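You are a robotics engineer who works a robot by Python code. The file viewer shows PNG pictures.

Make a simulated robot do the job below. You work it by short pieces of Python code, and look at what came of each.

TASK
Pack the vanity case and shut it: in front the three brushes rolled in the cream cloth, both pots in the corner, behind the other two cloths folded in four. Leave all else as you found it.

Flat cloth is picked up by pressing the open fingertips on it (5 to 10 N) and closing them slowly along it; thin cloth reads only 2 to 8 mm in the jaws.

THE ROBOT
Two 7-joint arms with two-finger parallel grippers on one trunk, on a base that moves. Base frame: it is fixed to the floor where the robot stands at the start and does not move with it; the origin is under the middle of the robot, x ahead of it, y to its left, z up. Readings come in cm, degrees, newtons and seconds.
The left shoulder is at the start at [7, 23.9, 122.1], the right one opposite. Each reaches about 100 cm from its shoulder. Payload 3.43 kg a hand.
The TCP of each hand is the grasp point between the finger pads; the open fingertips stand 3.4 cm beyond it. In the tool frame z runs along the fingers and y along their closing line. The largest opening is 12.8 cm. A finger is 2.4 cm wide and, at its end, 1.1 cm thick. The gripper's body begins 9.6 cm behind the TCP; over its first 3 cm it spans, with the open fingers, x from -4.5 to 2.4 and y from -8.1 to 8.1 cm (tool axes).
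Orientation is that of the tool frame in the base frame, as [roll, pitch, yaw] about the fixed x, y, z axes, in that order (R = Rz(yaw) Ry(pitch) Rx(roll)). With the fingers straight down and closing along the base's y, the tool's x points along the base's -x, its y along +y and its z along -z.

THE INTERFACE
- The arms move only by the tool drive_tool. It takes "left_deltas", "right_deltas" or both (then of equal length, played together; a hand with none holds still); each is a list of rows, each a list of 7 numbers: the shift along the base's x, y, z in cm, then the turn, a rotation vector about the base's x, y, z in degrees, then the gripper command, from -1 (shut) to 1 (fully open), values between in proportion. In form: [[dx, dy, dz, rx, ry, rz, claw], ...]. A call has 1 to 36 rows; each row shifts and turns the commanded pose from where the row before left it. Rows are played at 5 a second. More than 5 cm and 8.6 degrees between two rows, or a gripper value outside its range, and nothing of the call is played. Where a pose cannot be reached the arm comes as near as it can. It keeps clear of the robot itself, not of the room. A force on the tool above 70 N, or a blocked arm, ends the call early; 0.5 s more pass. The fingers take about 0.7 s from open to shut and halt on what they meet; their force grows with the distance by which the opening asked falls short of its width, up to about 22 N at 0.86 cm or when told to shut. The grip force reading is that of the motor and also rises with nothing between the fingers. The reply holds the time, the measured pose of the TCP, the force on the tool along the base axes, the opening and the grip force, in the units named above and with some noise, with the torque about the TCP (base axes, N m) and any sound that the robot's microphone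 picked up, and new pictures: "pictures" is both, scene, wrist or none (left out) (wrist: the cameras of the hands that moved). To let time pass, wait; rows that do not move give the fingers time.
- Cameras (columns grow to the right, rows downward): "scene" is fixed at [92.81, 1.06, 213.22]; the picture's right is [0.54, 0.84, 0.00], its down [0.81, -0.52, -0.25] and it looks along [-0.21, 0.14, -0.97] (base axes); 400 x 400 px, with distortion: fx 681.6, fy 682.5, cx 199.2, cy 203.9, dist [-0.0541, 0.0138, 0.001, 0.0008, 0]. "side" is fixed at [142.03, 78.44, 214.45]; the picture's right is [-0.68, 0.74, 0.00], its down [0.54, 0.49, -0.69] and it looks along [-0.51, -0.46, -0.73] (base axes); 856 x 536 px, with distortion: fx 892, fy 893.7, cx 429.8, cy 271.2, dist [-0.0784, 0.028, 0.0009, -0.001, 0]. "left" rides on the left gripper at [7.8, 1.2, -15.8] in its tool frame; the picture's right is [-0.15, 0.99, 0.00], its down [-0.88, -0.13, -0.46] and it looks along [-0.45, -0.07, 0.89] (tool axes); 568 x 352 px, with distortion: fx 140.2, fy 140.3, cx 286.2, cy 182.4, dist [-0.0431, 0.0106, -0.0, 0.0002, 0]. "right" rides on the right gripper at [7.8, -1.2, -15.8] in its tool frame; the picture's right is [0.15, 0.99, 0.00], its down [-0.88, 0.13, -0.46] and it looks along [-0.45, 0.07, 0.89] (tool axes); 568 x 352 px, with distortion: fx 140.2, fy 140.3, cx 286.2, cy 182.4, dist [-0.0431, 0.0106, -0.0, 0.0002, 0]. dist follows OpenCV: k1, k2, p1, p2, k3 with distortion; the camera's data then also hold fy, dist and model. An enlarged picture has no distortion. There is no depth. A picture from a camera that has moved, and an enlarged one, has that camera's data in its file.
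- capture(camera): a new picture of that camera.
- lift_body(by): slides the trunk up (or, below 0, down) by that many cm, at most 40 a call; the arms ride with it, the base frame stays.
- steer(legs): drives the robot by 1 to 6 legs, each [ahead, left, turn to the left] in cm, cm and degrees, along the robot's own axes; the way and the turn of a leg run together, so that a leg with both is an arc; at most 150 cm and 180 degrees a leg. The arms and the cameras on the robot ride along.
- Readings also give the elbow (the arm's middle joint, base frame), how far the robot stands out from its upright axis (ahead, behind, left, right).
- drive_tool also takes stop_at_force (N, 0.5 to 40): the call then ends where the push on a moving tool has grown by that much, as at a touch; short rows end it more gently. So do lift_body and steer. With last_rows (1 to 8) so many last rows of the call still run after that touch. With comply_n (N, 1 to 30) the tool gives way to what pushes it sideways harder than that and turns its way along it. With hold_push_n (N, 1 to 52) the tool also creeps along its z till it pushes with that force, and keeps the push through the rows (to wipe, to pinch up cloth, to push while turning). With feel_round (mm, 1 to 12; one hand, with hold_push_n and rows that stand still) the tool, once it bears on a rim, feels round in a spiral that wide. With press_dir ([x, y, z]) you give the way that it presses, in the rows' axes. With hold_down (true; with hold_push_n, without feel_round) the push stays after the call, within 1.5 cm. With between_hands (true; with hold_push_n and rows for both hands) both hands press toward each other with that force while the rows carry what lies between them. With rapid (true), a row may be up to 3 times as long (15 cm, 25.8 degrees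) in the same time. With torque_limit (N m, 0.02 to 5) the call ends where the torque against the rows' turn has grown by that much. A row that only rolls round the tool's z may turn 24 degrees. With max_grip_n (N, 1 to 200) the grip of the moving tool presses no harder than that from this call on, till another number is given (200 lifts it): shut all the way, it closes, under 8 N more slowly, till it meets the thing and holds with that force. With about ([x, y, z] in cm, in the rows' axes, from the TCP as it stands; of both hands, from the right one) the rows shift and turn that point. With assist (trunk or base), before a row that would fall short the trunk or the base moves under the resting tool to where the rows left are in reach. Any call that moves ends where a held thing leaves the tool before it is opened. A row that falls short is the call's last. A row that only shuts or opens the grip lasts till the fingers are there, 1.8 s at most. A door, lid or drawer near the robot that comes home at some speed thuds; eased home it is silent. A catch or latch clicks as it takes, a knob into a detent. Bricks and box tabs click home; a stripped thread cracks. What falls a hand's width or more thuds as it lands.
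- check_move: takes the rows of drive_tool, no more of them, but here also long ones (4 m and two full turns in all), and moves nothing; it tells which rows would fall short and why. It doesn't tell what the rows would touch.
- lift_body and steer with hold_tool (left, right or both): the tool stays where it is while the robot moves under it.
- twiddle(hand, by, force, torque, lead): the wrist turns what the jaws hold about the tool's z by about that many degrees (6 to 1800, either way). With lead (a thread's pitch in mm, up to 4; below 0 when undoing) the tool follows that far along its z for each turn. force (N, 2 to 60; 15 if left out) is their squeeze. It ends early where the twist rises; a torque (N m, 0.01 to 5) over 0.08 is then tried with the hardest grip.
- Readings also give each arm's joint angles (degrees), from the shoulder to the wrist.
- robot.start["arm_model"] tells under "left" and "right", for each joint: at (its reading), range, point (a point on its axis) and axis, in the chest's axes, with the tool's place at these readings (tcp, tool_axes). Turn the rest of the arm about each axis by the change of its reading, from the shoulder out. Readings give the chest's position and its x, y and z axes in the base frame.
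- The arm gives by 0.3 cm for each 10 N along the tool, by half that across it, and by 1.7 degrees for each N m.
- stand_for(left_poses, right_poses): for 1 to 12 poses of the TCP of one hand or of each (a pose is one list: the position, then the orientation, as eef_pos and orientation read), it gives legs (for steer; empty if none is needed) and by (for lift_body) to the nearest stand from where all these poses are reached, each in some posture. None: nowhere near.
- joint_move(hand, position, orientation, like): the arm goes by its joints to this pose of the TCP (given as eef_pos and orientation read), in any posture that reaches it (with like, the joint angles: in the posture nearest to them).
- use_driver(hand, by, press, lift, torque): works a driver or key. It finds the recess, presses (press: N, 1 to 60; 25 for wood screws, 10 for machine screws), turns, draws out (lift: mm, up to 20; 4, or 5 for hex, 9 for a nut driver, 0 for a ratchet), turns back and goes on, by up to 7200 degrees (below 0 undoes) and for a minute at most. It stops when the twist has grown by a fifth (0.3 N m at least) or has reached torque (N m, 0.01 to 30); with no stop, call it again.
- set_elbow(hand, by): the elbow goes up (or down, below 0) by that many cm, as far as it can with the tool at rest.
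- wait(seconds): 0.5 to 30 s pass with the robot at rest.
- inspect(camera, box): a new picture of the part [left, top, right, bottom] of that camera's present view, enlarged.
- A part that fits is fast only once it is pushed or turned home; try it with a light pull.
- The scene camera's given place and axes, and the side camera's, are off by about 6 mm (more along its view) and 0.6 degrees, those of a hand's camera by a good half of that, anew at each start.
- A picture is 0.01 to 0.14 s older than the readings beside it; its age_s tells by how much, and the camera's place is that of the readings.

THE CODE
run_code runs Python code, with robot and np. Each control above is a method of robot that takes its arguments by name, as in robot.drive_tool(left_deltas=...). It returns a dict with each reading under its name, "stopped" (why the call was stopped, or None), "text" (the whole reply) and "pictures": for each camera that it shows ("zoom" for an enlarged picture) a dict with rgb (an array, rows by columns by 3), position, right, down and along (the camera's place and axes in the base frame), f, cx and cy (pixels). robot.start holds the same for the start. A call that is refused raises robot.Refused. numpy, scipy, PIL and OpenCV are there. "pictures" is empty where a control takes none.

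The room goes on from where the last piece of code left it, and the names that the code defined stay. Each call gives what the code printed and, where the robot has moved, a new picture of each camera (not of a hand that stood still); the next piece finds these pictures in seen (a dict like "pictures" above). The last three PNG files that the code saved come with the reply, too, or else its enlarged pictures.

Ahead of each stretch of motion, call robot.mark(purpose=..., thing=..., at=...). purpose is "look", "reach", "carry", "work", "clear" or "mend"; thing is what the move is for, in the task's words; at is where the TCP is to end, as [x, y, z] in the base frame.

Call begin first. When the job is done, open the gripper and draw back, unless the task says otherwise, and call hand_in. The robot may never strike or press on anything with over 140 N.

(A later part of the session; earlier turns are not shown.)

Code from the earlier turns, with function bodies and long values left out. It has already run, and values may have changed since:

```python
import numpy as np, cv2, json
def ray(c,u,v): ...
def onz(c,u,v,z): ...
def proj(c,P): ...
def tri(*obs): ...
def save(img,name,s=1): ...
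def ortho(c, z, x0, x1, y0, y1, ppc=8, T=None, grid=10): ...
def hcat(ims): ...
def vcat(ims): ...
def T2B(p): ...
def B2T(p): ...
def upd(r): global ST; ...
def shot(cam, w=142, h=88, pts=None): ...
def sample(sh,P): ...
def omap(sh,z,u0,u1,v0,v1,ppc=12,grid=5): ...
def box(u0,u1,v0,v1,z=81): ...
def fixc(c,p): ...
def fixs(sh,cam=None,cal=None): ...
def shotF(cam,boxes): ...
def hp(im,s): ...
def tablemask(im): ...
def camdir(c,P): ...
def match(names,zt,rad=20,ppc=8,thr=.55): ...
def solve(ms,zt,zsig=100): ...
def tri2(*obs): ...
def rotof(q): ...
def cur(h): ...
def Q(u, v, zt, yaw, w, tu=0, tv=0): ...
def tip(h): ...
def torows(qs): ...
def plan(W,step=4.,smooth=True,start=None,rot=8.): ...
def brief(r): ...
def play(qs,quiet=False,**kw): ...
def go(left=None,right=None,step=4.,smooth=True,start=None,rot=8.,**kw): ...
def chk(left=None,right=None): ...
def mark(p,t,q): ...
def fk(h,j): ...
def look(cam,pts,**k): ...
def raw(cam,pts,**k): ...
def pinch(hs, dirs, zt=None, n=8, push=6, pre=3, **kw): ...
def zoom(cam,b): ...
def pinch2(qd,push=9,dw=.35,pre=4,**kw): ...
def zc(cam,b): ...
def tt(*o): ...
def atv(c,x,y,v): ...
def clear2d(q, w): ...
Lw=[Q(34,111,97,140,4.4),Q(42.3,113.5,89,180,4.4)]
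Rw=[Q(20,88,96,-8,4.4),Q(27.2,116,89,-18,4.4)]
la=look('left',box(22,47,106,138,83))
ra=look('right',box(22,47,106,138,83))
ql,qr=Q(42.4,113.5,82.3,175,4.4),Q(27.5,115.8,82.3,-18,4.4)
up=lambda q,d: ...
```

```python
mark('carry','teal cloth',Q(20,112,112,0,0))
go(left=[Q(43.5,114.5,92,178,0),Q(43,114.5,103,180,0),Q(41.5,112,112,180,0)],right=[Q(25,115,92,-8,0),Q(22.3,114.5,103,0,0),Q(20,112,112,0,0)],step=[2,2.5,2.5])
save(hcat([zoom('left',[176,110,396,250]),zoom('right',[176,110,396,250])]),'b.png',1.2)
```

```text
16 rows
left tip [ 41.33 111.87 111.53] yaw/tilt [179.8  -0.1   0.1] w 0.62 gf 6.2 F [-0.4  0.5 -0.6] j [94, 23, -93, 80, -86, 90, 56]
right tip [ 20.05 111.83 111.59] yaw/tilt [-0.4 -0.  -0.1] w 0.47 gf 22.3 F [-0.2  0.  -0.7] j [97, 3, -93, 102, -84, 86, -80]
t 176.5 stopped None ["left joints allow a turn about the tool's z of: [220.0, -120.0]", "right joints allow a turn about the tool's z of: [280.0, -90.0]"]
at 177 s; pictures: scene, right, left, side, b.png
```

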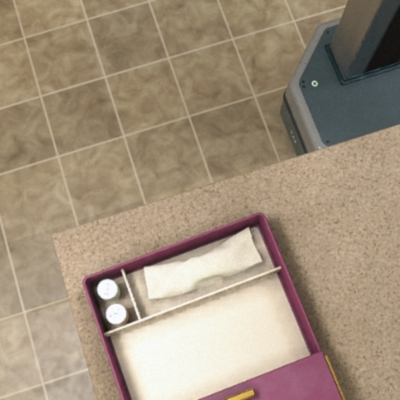

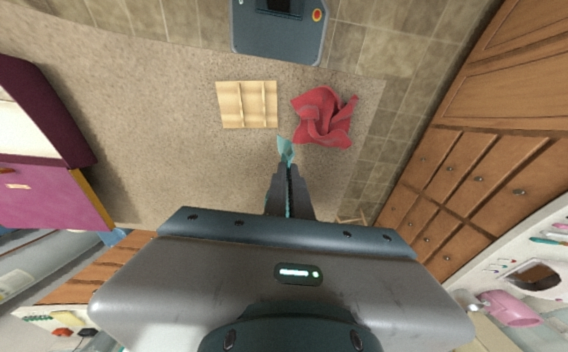

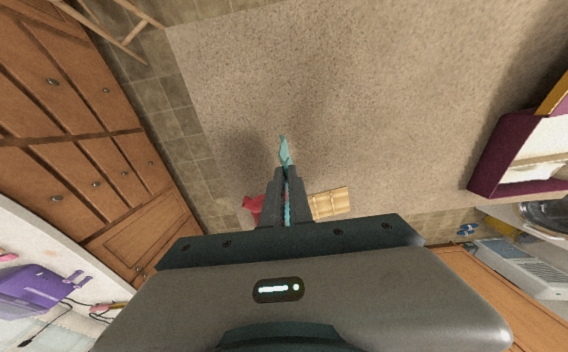

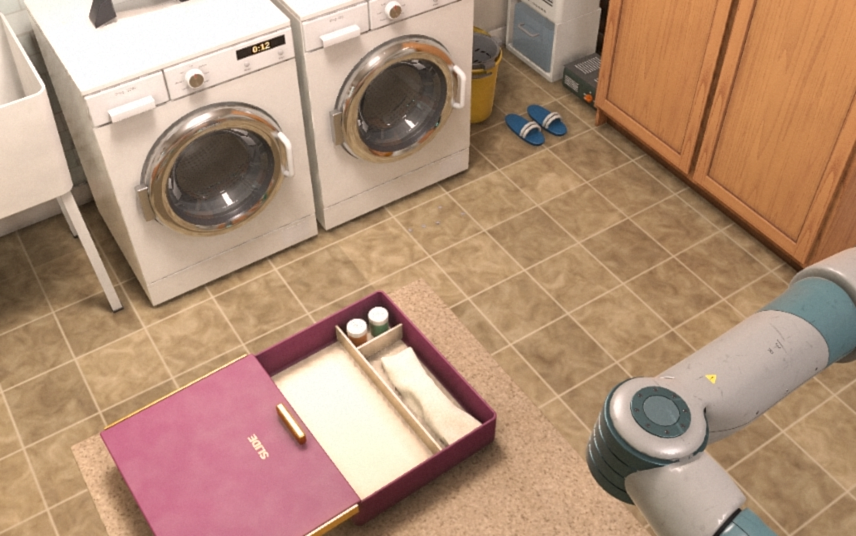

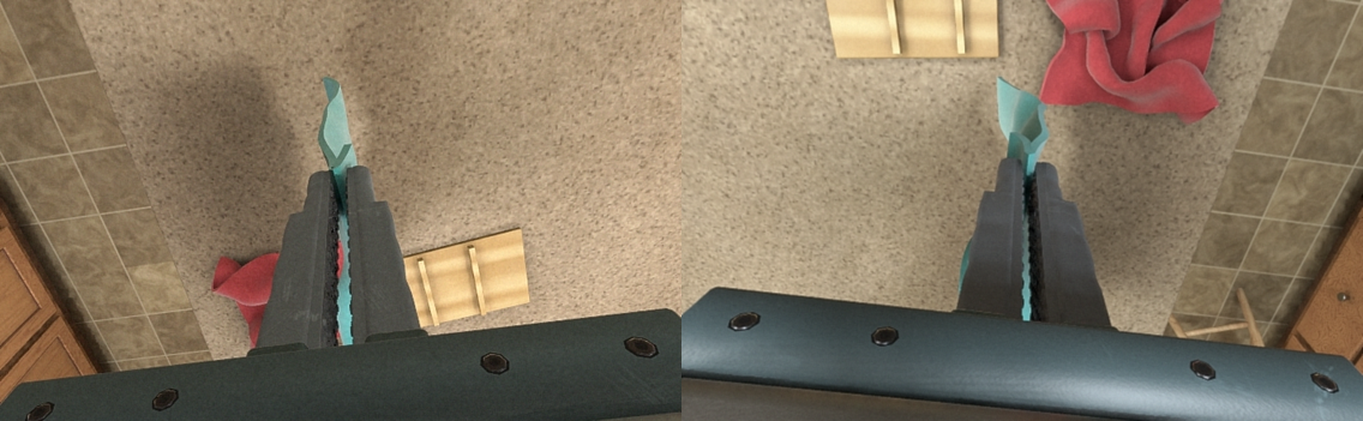

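```python
mark('carry','teal cloth',Q(11,52,106,0,0))
r=upd(robot.steer(legs=[[0,-38,0]]));print(B2T([*r['robot x, y, heading'][:2],0]),r['robot x, y, heading'])
Lw=[Q(34.5,52,107,180,0)];Rw=[Q(11.5,52,107,0,0)]
chk(left=Lw+[Q(34.5,68,91,180,0),Q(34.5,56,84,180,0)],right=Rw+[Q(11.5,68,91,0,0),Q(11.5,56,84,0,0)])
```

```text
[-28.17  63.1    0.  ] [40.56, 59.26, -13.9]
every row is in reach
at 180 s; pictures: scene, right, left, side
```

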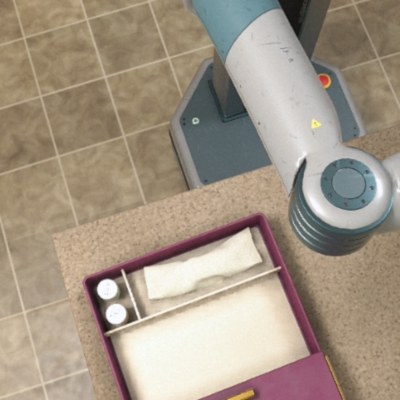

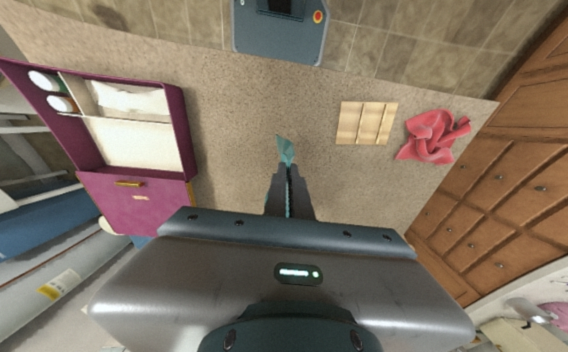

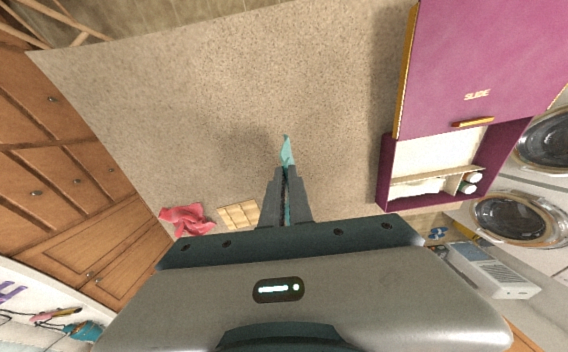

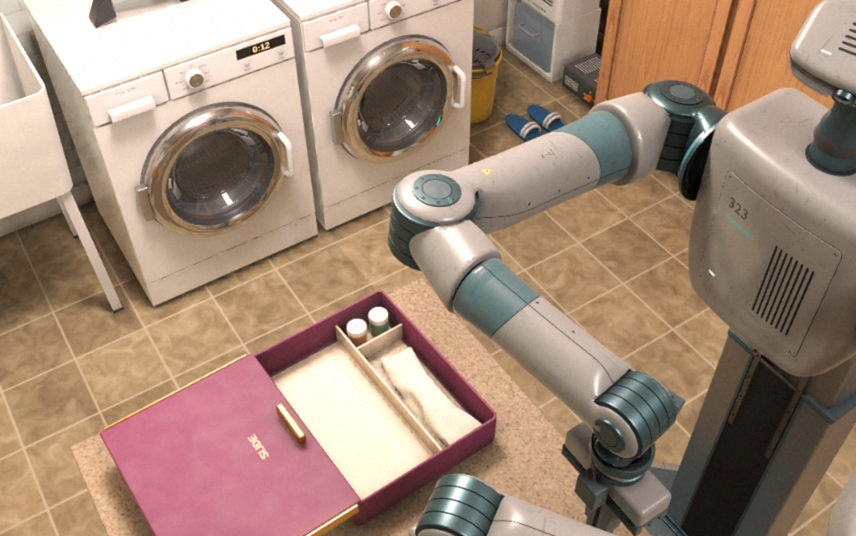

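```python
go(left=[Q(35,51,107,180,0)],right=[Q(12,51,107,0,0)],step=2.8)
save(hcat([zoom('side',[380,376,640,536]),zoom('scene',[270,160,400,400])]),'a.png')
save(hcat([zoom('left',[226,110,346,200]),zoom('right',[226,110,346,200])]),'b.png',1.2)
```

```text
11 rows
left tip [ 34.99  51.01 107.  ] yaw/tilt [179.7   0.1   0.3] w 0.62 gf 5.8 F [-3.1  0.7 -0.6] j [90, -2, -94, 71, -88, 87, 73]
right tip [ 12.07  50.91 106.93] yaw/tilt [-0. -0.  0.] w 0.47 gf 22.0 F [ 1.9 -0.1  0.2] j [93, 34, -98, 138, -93, 84, -76]
t 184.6 stopped None ["left joints allow a turn about the tool's z of: [240.0, -100.0]", "right joints allow a turn about the tool's z of: [250.0, -90.0]"]
at 185 s; pictures: scene, right, left, side, a.png, b.png
```

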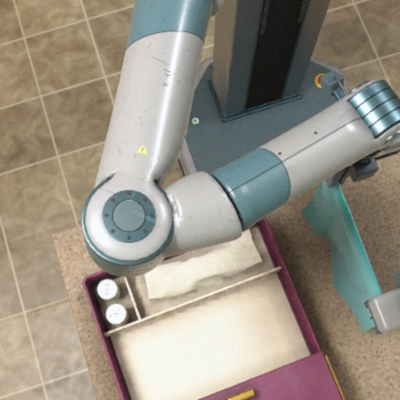

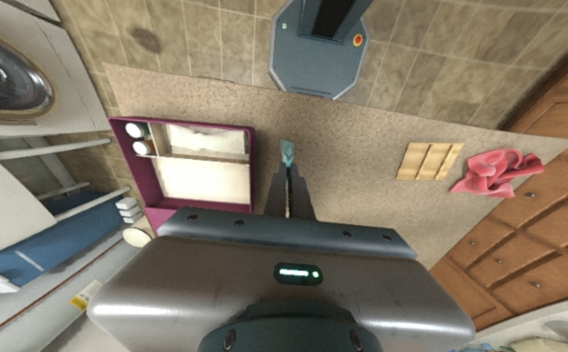

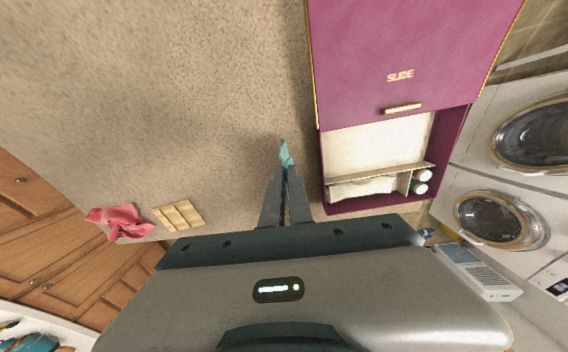

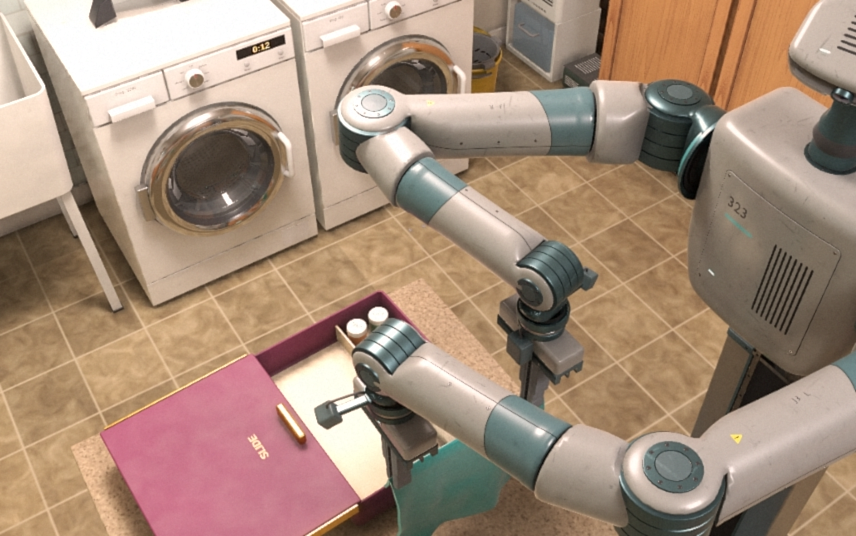

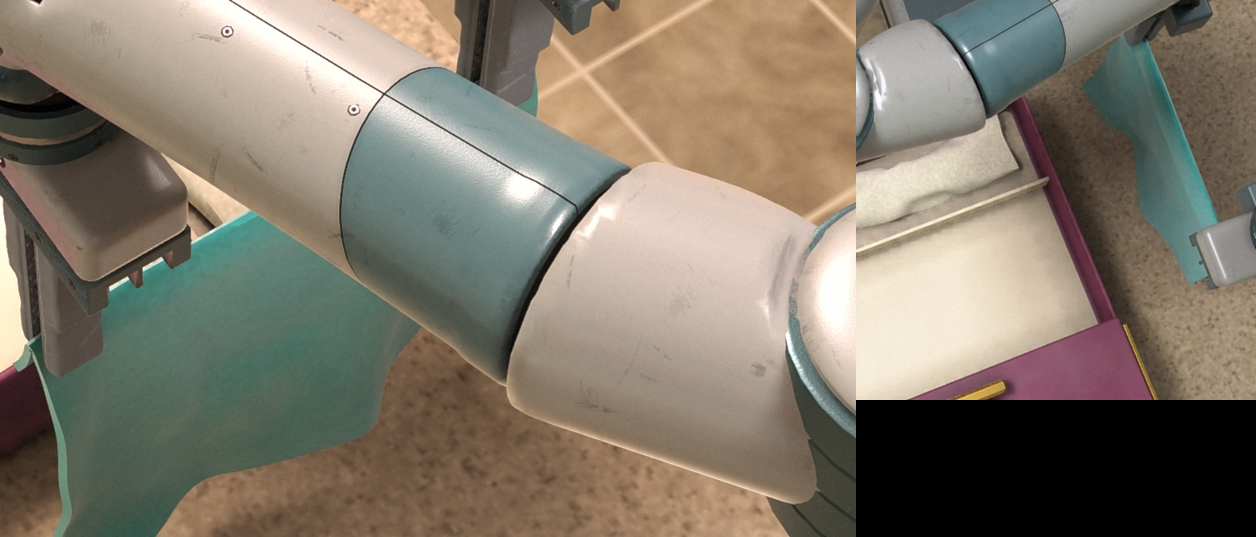

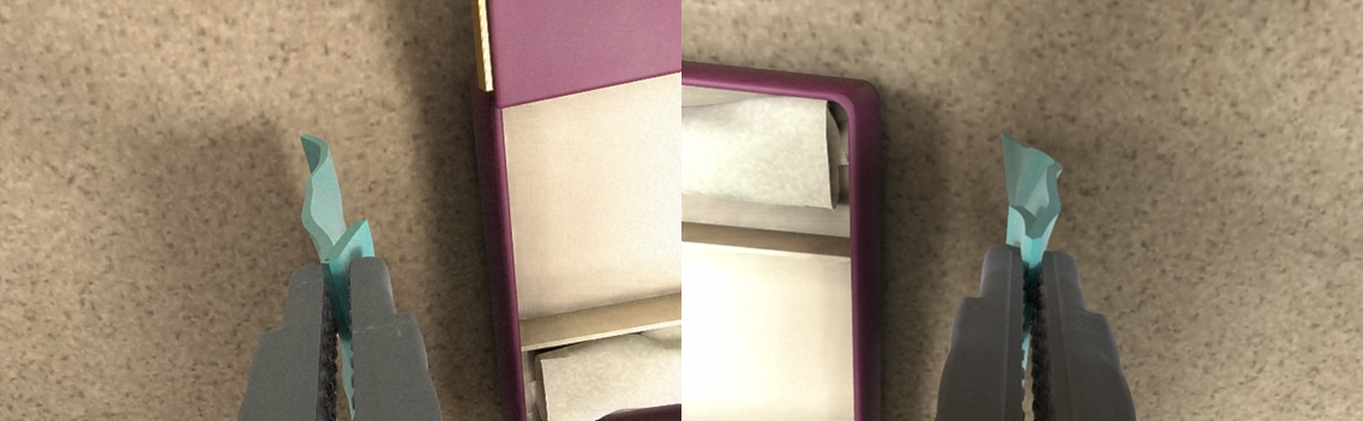

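```python
zs=zc('scene',[270,160,400,400]);zr=zc('right',[226,110,346,200]);zl=zc('left',[226,110,346,200]);zz=zc('side',[380,376,640,536])
print('near low',tt((zs,230,92),(zr,1003/1.2-568,132/1.2)))
print('far low',tt((zs,333,283),(zl,303/1.2,136/1.2)))
print([atv(zz,*p,51) for p in[(200,480),(372,432),(60,536),(160,536)]])
sc_=fixs(shotF('scene',[[290,170,400,280],[290,250,400,360]]));si_=fixs(shotF('side',[[380,416,570,536]]))
U,Zz=np.meshgrid(np.arange(42,4,-.05),np.arange(112,80,-.05))
ims=[sample(s,T2B(np.stack([U,np.full_like(U,51),Zz],-1))) for s in(sc_,si_)]
for im in ims: im[::40,::3]=(0,0,255);im[::3,::40]=(0,0,255)
save(hcat(ims),'a.png',.9)
```

```text
near low (array([11.61, 49.33, 83.18]), array([0.06, 0.06]))
far low (array([36.1 , 53.  , 82.03]), array([0.23, 0.23]))
[array([28.07, 51.  , 87.72]), array([17.56, 51.  , 81.64]), array([35.85, 51.  , 90.59]), array([30.38, 51.  , 84.56])]
at 188 s; pictures: a.png
```

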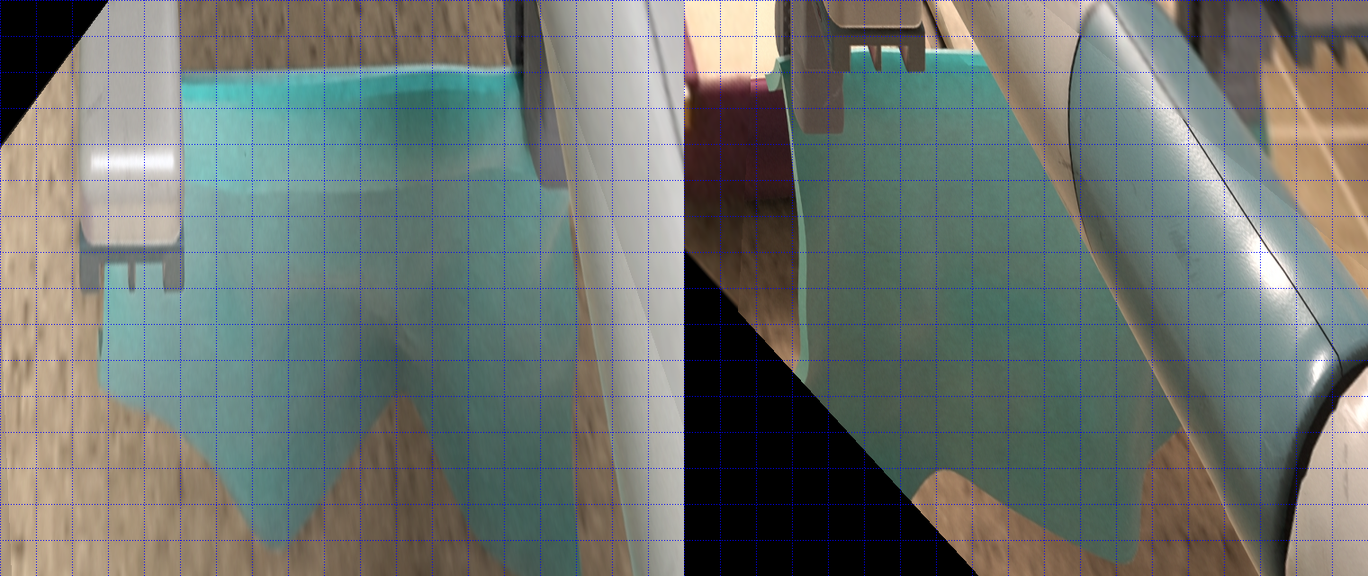

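```python
UL,UR=34.7,12.2
mark('work','teal cloth',Q(UR,72,90.5,0,0))
P=[(57,103),(65,96),(72.5,90.5)]
go(left=[Q(UL,v,z,180,0) for v,z in P],right=[Q(UR,v,z,0,0) for v,z in P],step=2)
def both(z,u0,u1,v0,v1,ppc=20,grid=2,name='a.png'):
    global la,ra
    la=look('left',box(u0,u1,v0,v1,z));ra=look('right',box(u0,u1,v0,v1,z));save(hcat([omap(la,z,u0,u1,v0,v1,ppc,grid),omap(ra,z,u0,u1,v0,v1,ppc,grid)]),name)
both(82.4,5,42,46,80)
```

```text
17 rows
left tip [34.66 72.65 90.44] yaw/tilt [180.2  -0.2  -0.1] w 0.62 gf 5.4 F [-0.2 -0.   0. ] j [80, 23, -102, 88, -100, 73, 68]
right tip [12.05 72.68 90.5 ] yaw/tilt [-0.  -0.2  0.2] w 0.47 gf 22.0 F [ 1.  -1.   0.3] j [76, 2, -106, 109, -109, 79, -69]
t 192.0 stopped None ["left joints allow a turn about the tool's z of: [240.0, -110.0]", "right joints allow a turn about the tool's z of: [260.0, -110.0]"]
at 192 s; pictures: scene, right, left, side, a.png
```

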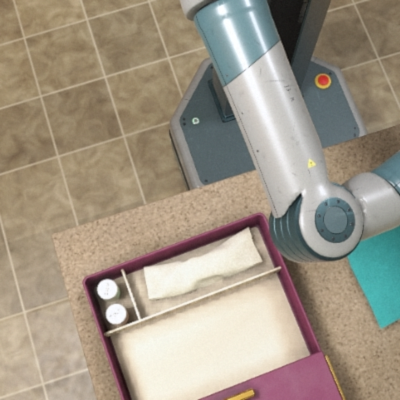

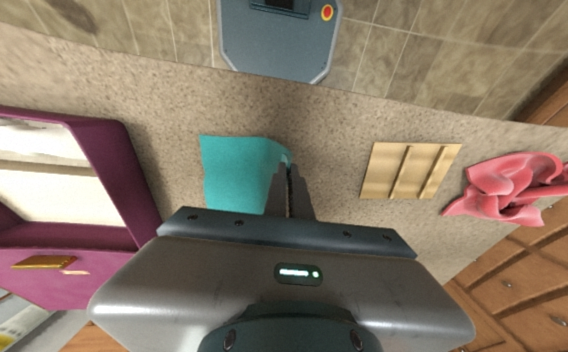

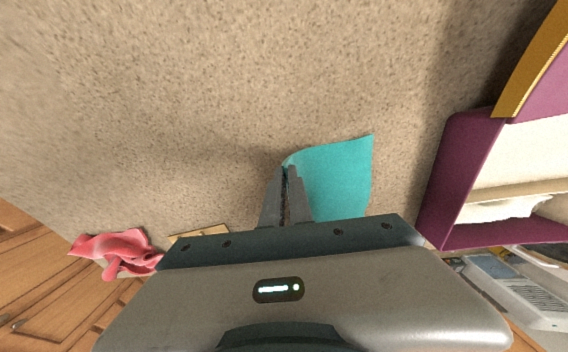

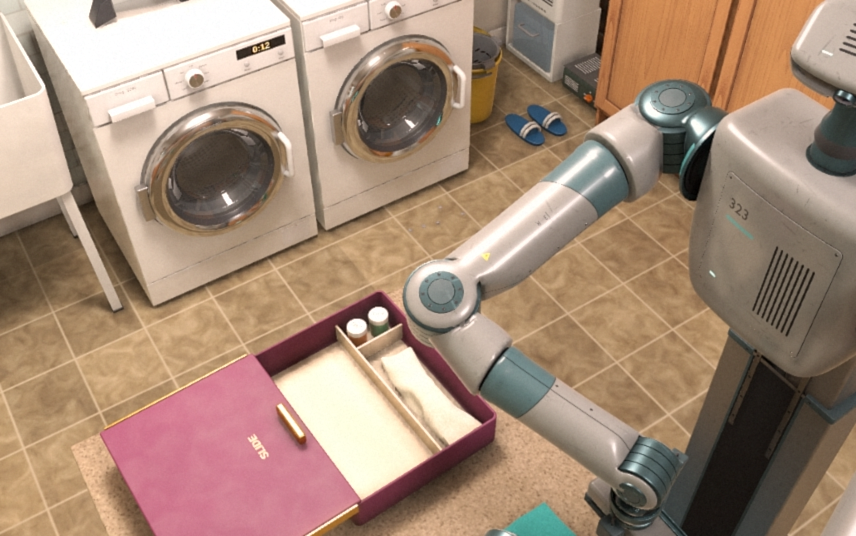

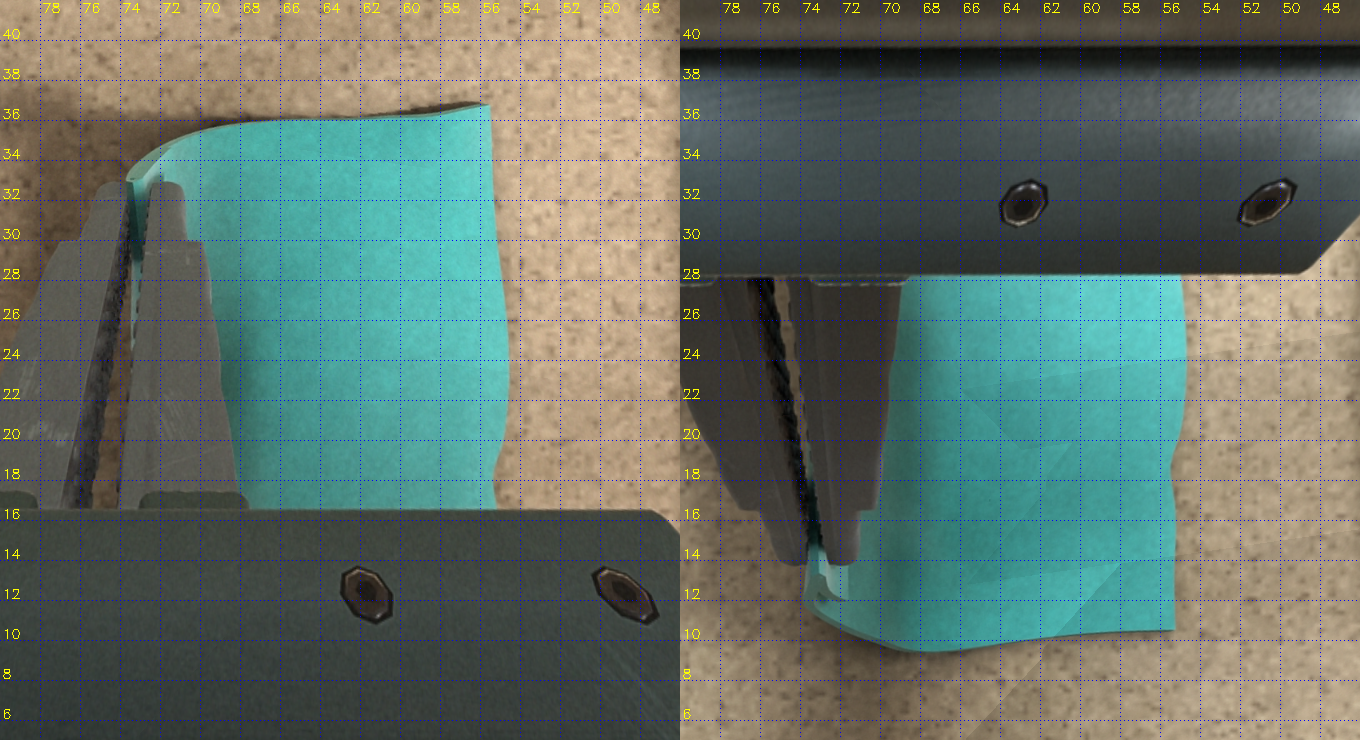

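```python
P=[(68.3,92),(63.5,90.3),(60.3,87),(59,84.6)];UL,UR=35.3,12.8
mark('work','teal cloth',Q(UR,59,84.6,0,0))
go(left=[Q(UL,v,z,180,0) for v,z in P],right=[Q(UR,v,z,0,0) for v,z in P],step=1.8)
both(82.6,5,42,46,80)
save(hcat([zoom('left',[226,110,346,200]),zoom('right',[226,110,346,200])]),'b.png',1.2)
```

```text
13 rows
left tip [35.33 58.98 84.68] yaw/tilt [180.2  -0.1  -0.1] w 0.62 gf 5.2 F [-0.9  0.4  0. ] j [74, 5, -102, 69, -102, 72, 68]
right tip [12.86 59.08 84.64] yaw/tilt [ 0.3  0.2 -0.4] w 0.47 gf 22.0 F [-0.6 -0.5  0. ] j [73, 20, -113, 118, -119, 74, -74]
t 195.9 stopped None ["left joints allow a turn about the tool's z of: [240.0, -110.0]", "right joints allow a turn about the tool's z of: [280.0, -120.0]"]
at 196 s; pictures: scene, right, left, side, a.png, b.png
```

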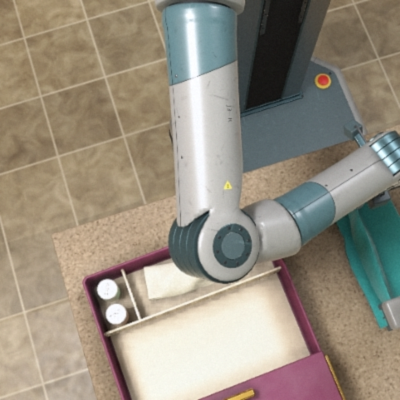

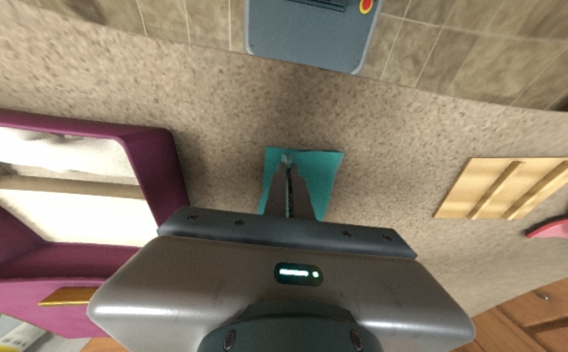

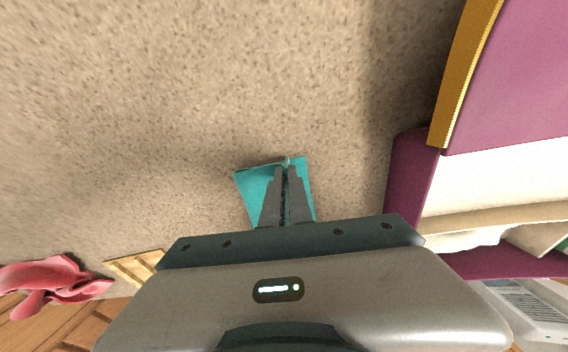

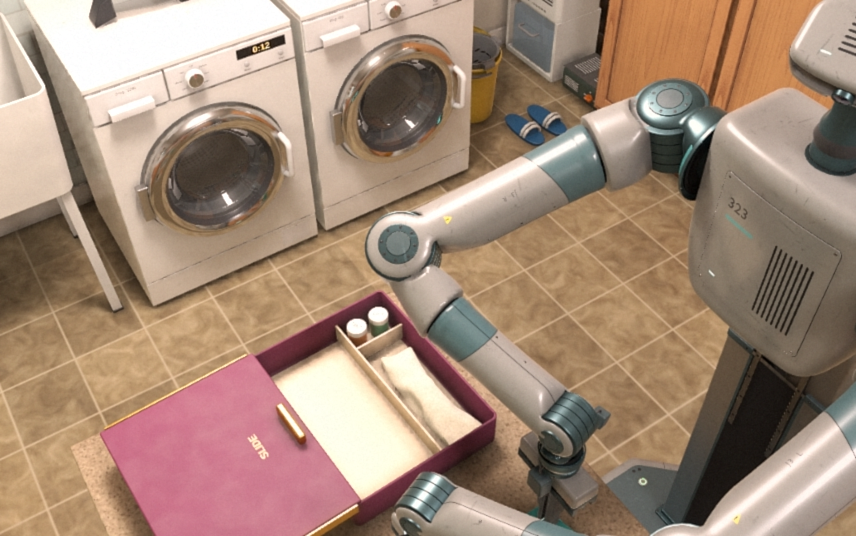

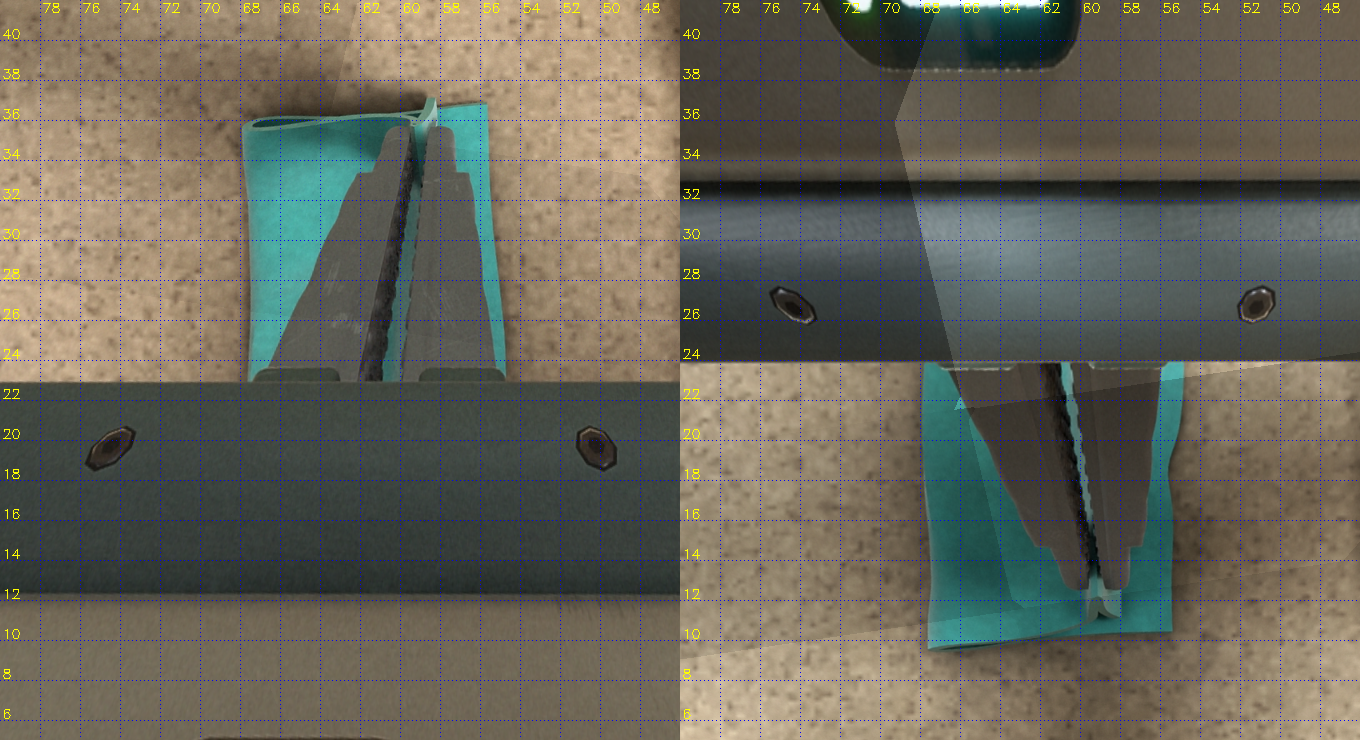

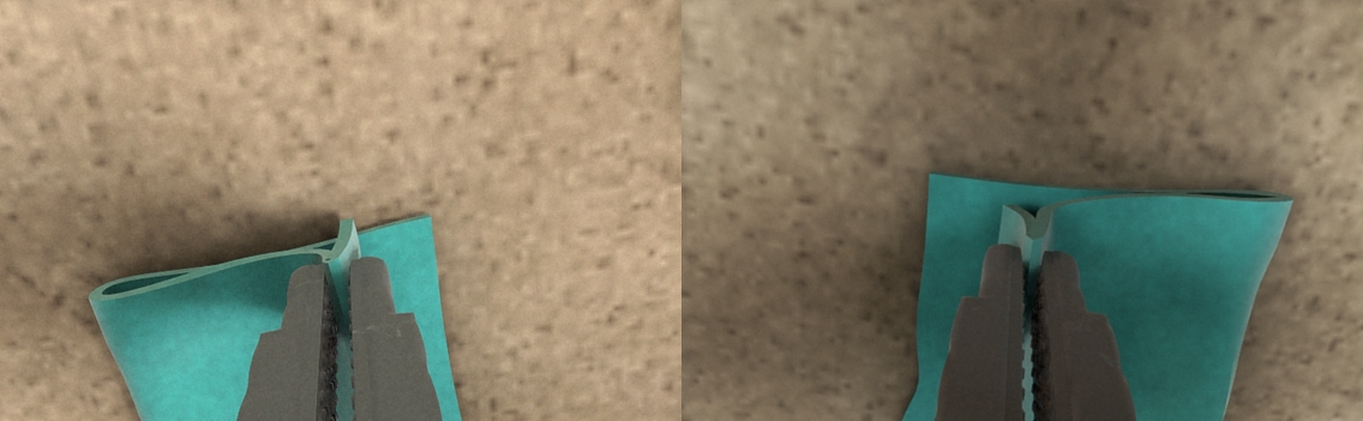

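```python
mark('clear','teal cloth',Q(13,61,90,-60,5))
go(left=[Q(UL,58.8,84.4,180,0),Q(UL,58.6,84.5,180,2),Q(UL,58.5,84.8,180,4),Q(UL,58.5,85.5,180,4.4)],right=[Q(UR,58.8,84.4,0,0),Q(UR,58.6,84.5,0,2),Q(UR,58.5,84.8,0,4),Q(UR,58.5,85.5,0,4.4)],smooth=False,quiet=True)
go(left=[Q(35.3,60,90,180,4.4),Q(33,84,97,180,4.4)],right=[Q(UR,59,89,-10,4.4),Q(13.5,60.8,89,-90,5.5)],step=3)
both(82.7,5,42,46,80)
```

```text
14 rows
left tip [32.94 84.02 97.01] yaw/tilt [179.8  -0.2   0.1] w 4.4 gf 0.0 F [-0.5 -0.3 -0.1] j [85, 39, -100, 100, -97, 77, 62]
right tip [13.43 60.83 88.97] yaw/tilt [-89.8  -0.3   0.3] w 5.36 gf 0.0 F [ 0.4 -0.2  0.3] j [65, 20, -97, 119, -117, 89, 11]
t 201.0 stopped None ["left joints allow a turn about the tool's z of: [230.0, -110.0]", "right joints allow a turn about the tool's z of: [180.0, -200.0]"]
at 201 s; pictures: scene, right, left, side, a.png
```

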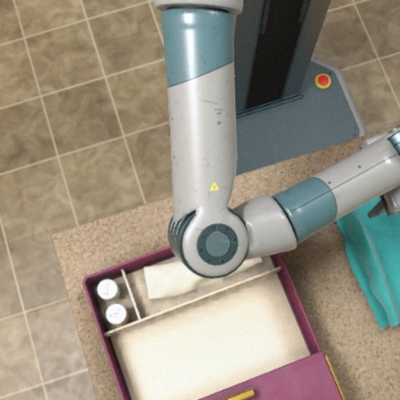

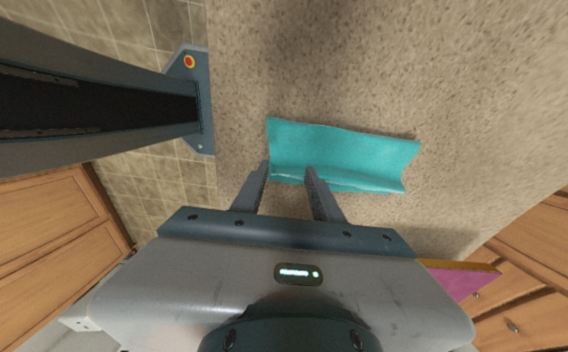

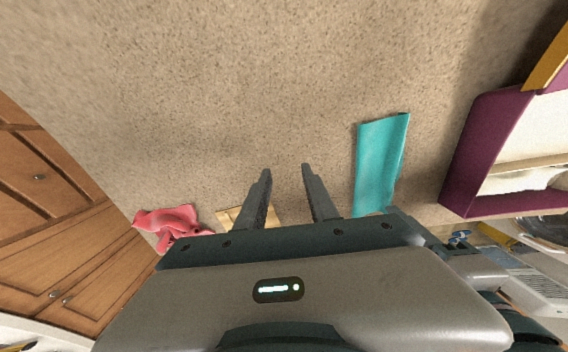

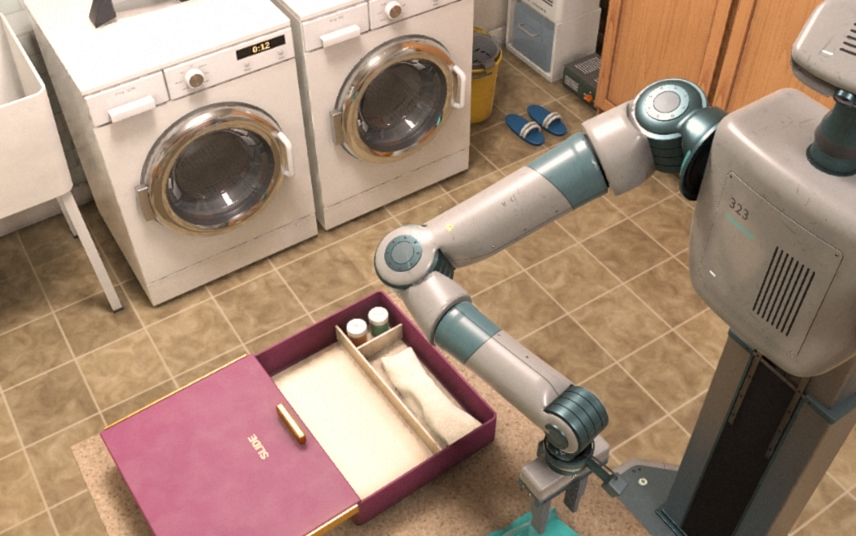

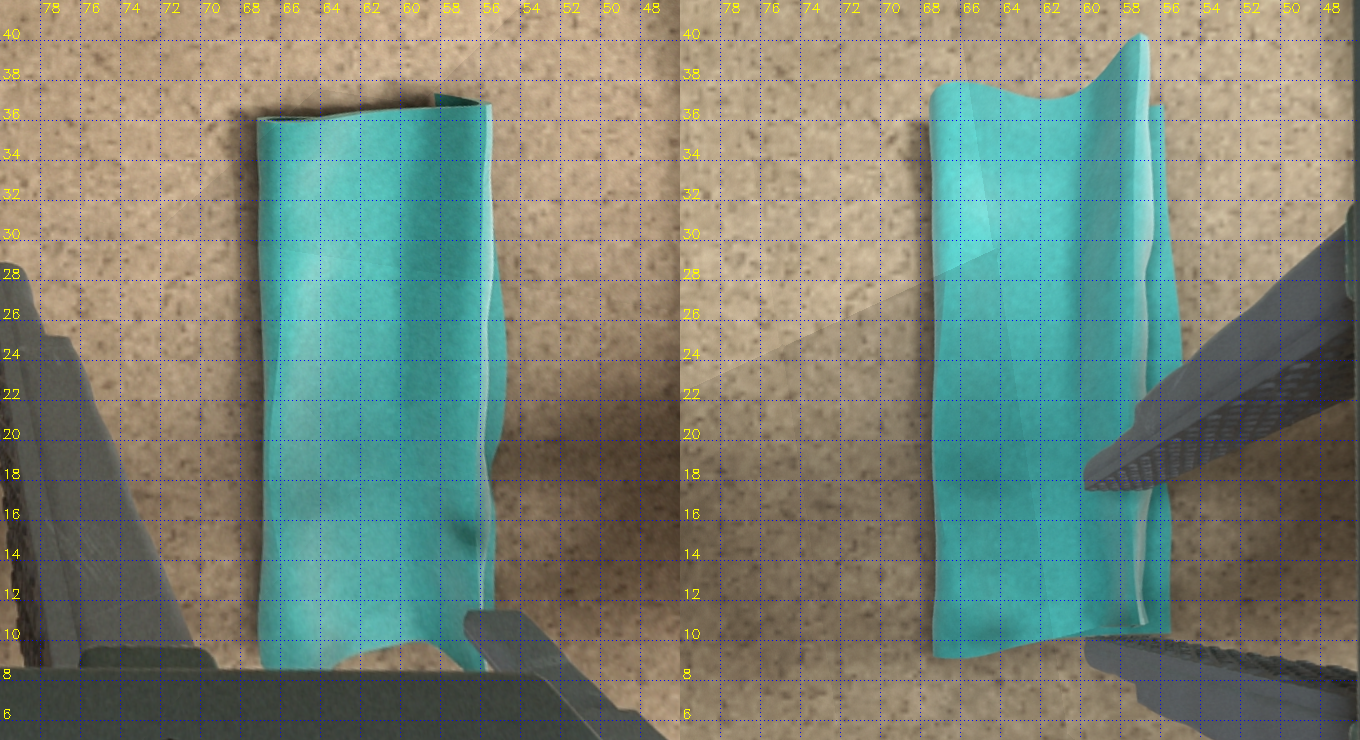

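```python
q=Q(23.7,58.6,83.9,0,3.6);mark('mend','teal cloth',q)
go(right=[Q(23.7,58.6,88.5,0,3.6),q],step=[3,1.6],quiet=True)
go(right=[Q(23.7,58.55,83.9,0,0)],smooth=False)
go(right=[Q(23.7,58.8,85.8,0,0,-12),Q(23.7,59,86.6,0,0,-36)],step=1,rot=6)
both(82.7,5,42,46,80)
save(zoom('scene',[320,200,400,350]),'b.png',1.5)
```

```text
1 rows
left tip [32.92 84.   97.  ] yaw/tilt [179.8  -0.2   0.1] w 4.4 gf 0.1 F [-0.1 -0.2 -0.7] j [85, 39, -100, 100, -97, 77, 62]
right tip [23.72 58.52 83.84] yaw/tilt [-0.1  0.   0.1] w 0.5 gf 21.9 F [-0.4  0.5  1.1] j [74, 20, -108, 101, -111, 70, -93]
t 205.5 stopped None ["right joints allow a turn about the tool's z of: [300.0, -80.0]"]
9 rows
left tip [32.93 84.05 97.  ] yaw/tilt [179.8  -0.2   0.1] w 4.4 gf 0.1 F [-0.2 -0.4 -0.5] j [85, 39, -100, 100, -97, 77, 62]
right tip [23.68 59.07 86.59] yaw/tilt [ -0.1 -35.5   0.2] w 0.5 gf 21.9 F [-0.8 -0.5  0.1] j [77, -4, -117, 81, -100, 98, -90]
t 207.7 stopped None ["right joints allow a turn about the tool's z of: [270.0, -80.0]"]
at 208 s; pictures: scene, right, side, a.png, b.png
```

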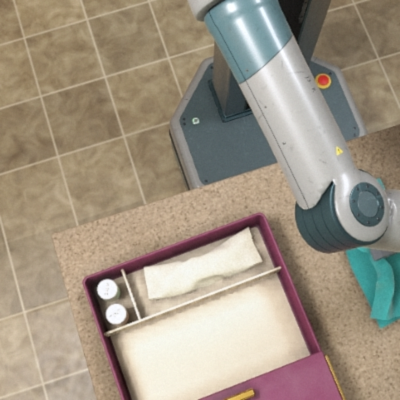

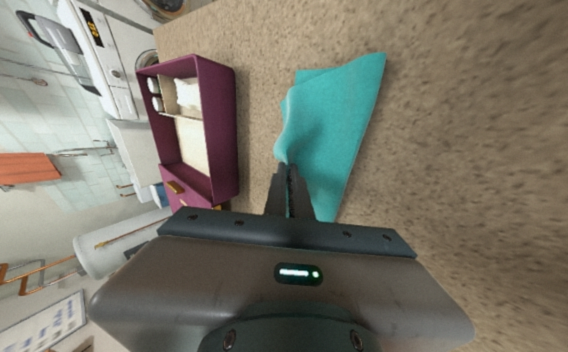

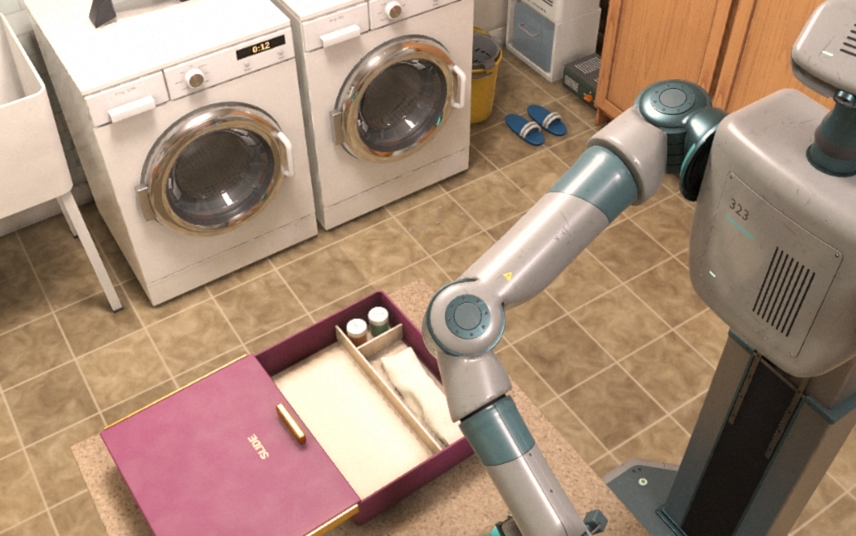

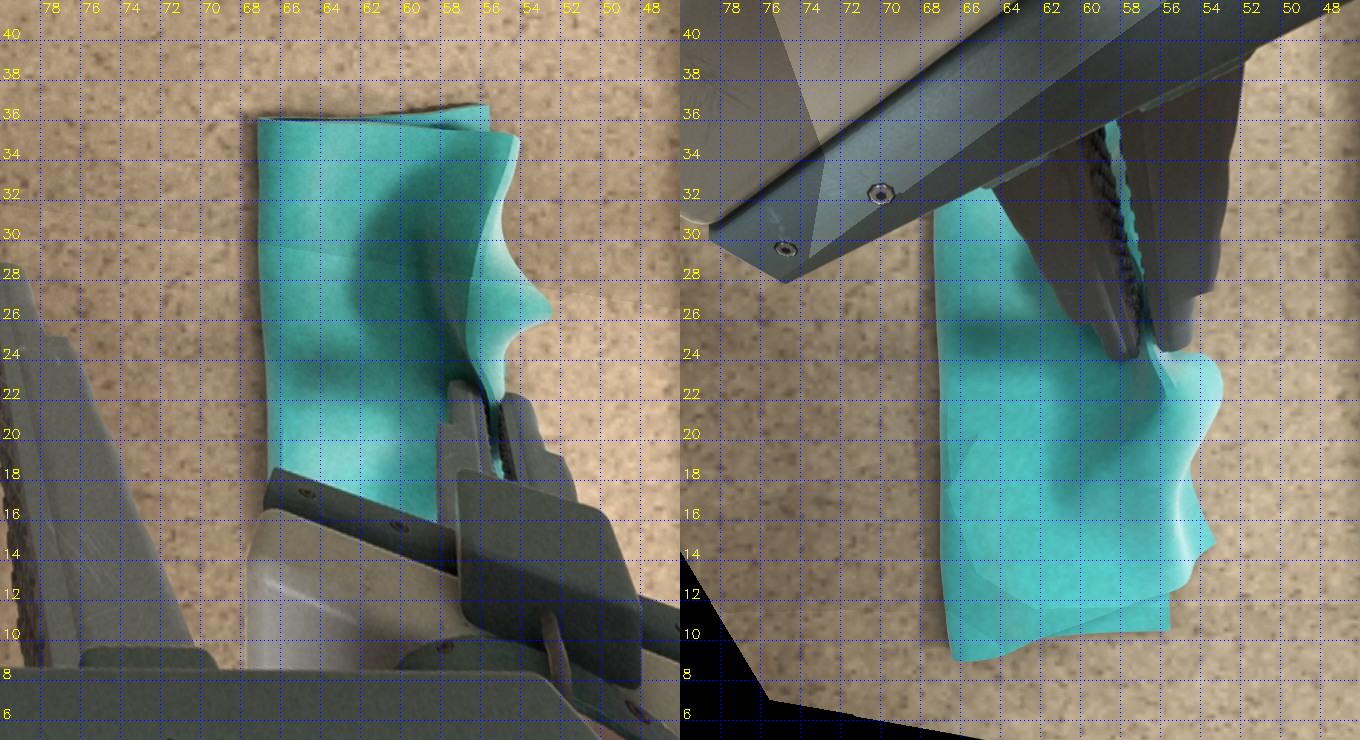

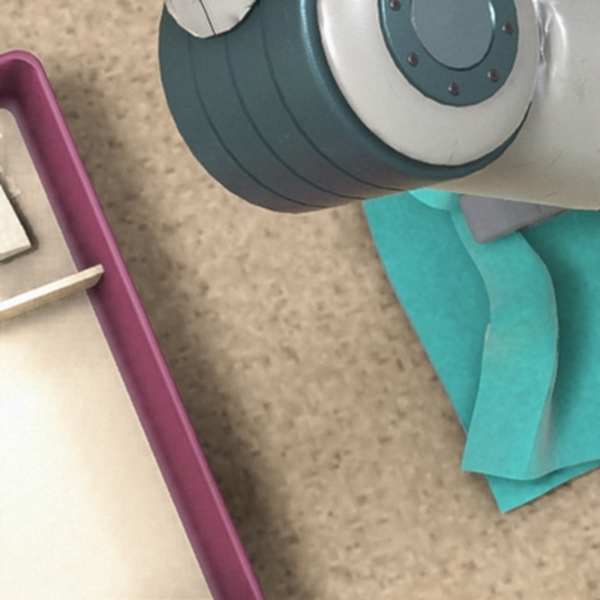

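```python
go(right=[Q(23.7,59,86.7,0,4.4,-36),Q(23.7,59,86.9,0,4.4,-36),Q(23.7,59.3,87.5,0,4.4,-34)],smooth=False,quiet=True)
mark('reach','teal cloth',Q(13.5,60.8,82.7,-90,5.5))
go(right=[Q(21,60.5,90,-20,5,-20),Q(13.5,60.8,89,-90,5.5)],step=3)
both(82.7,5,42,46,80)
```

```text
16 rows
left tip [32.93 84.01 97.  ] yaw/tilt [179.8  -0.2   0.1] w 4.4 gf 0.0 F [-0.6 -0.5 -0.2] j [85, 39, -100, 100, -97, 77, 62]
right tip [13.56 60.8  89.02] yaw/tilt [-90.    0.2  -0.2] w 5.3 gf 0.2 F [ 0.  -0.6  1. ] j [67, 20, -99, 120, -117, 87, 12]
t 212.6 stopped None ["right joints allow a turn about the tool's z of: [180.0, -210.0]"]
at 213 s; pictures: scene, right, side, a.png
```

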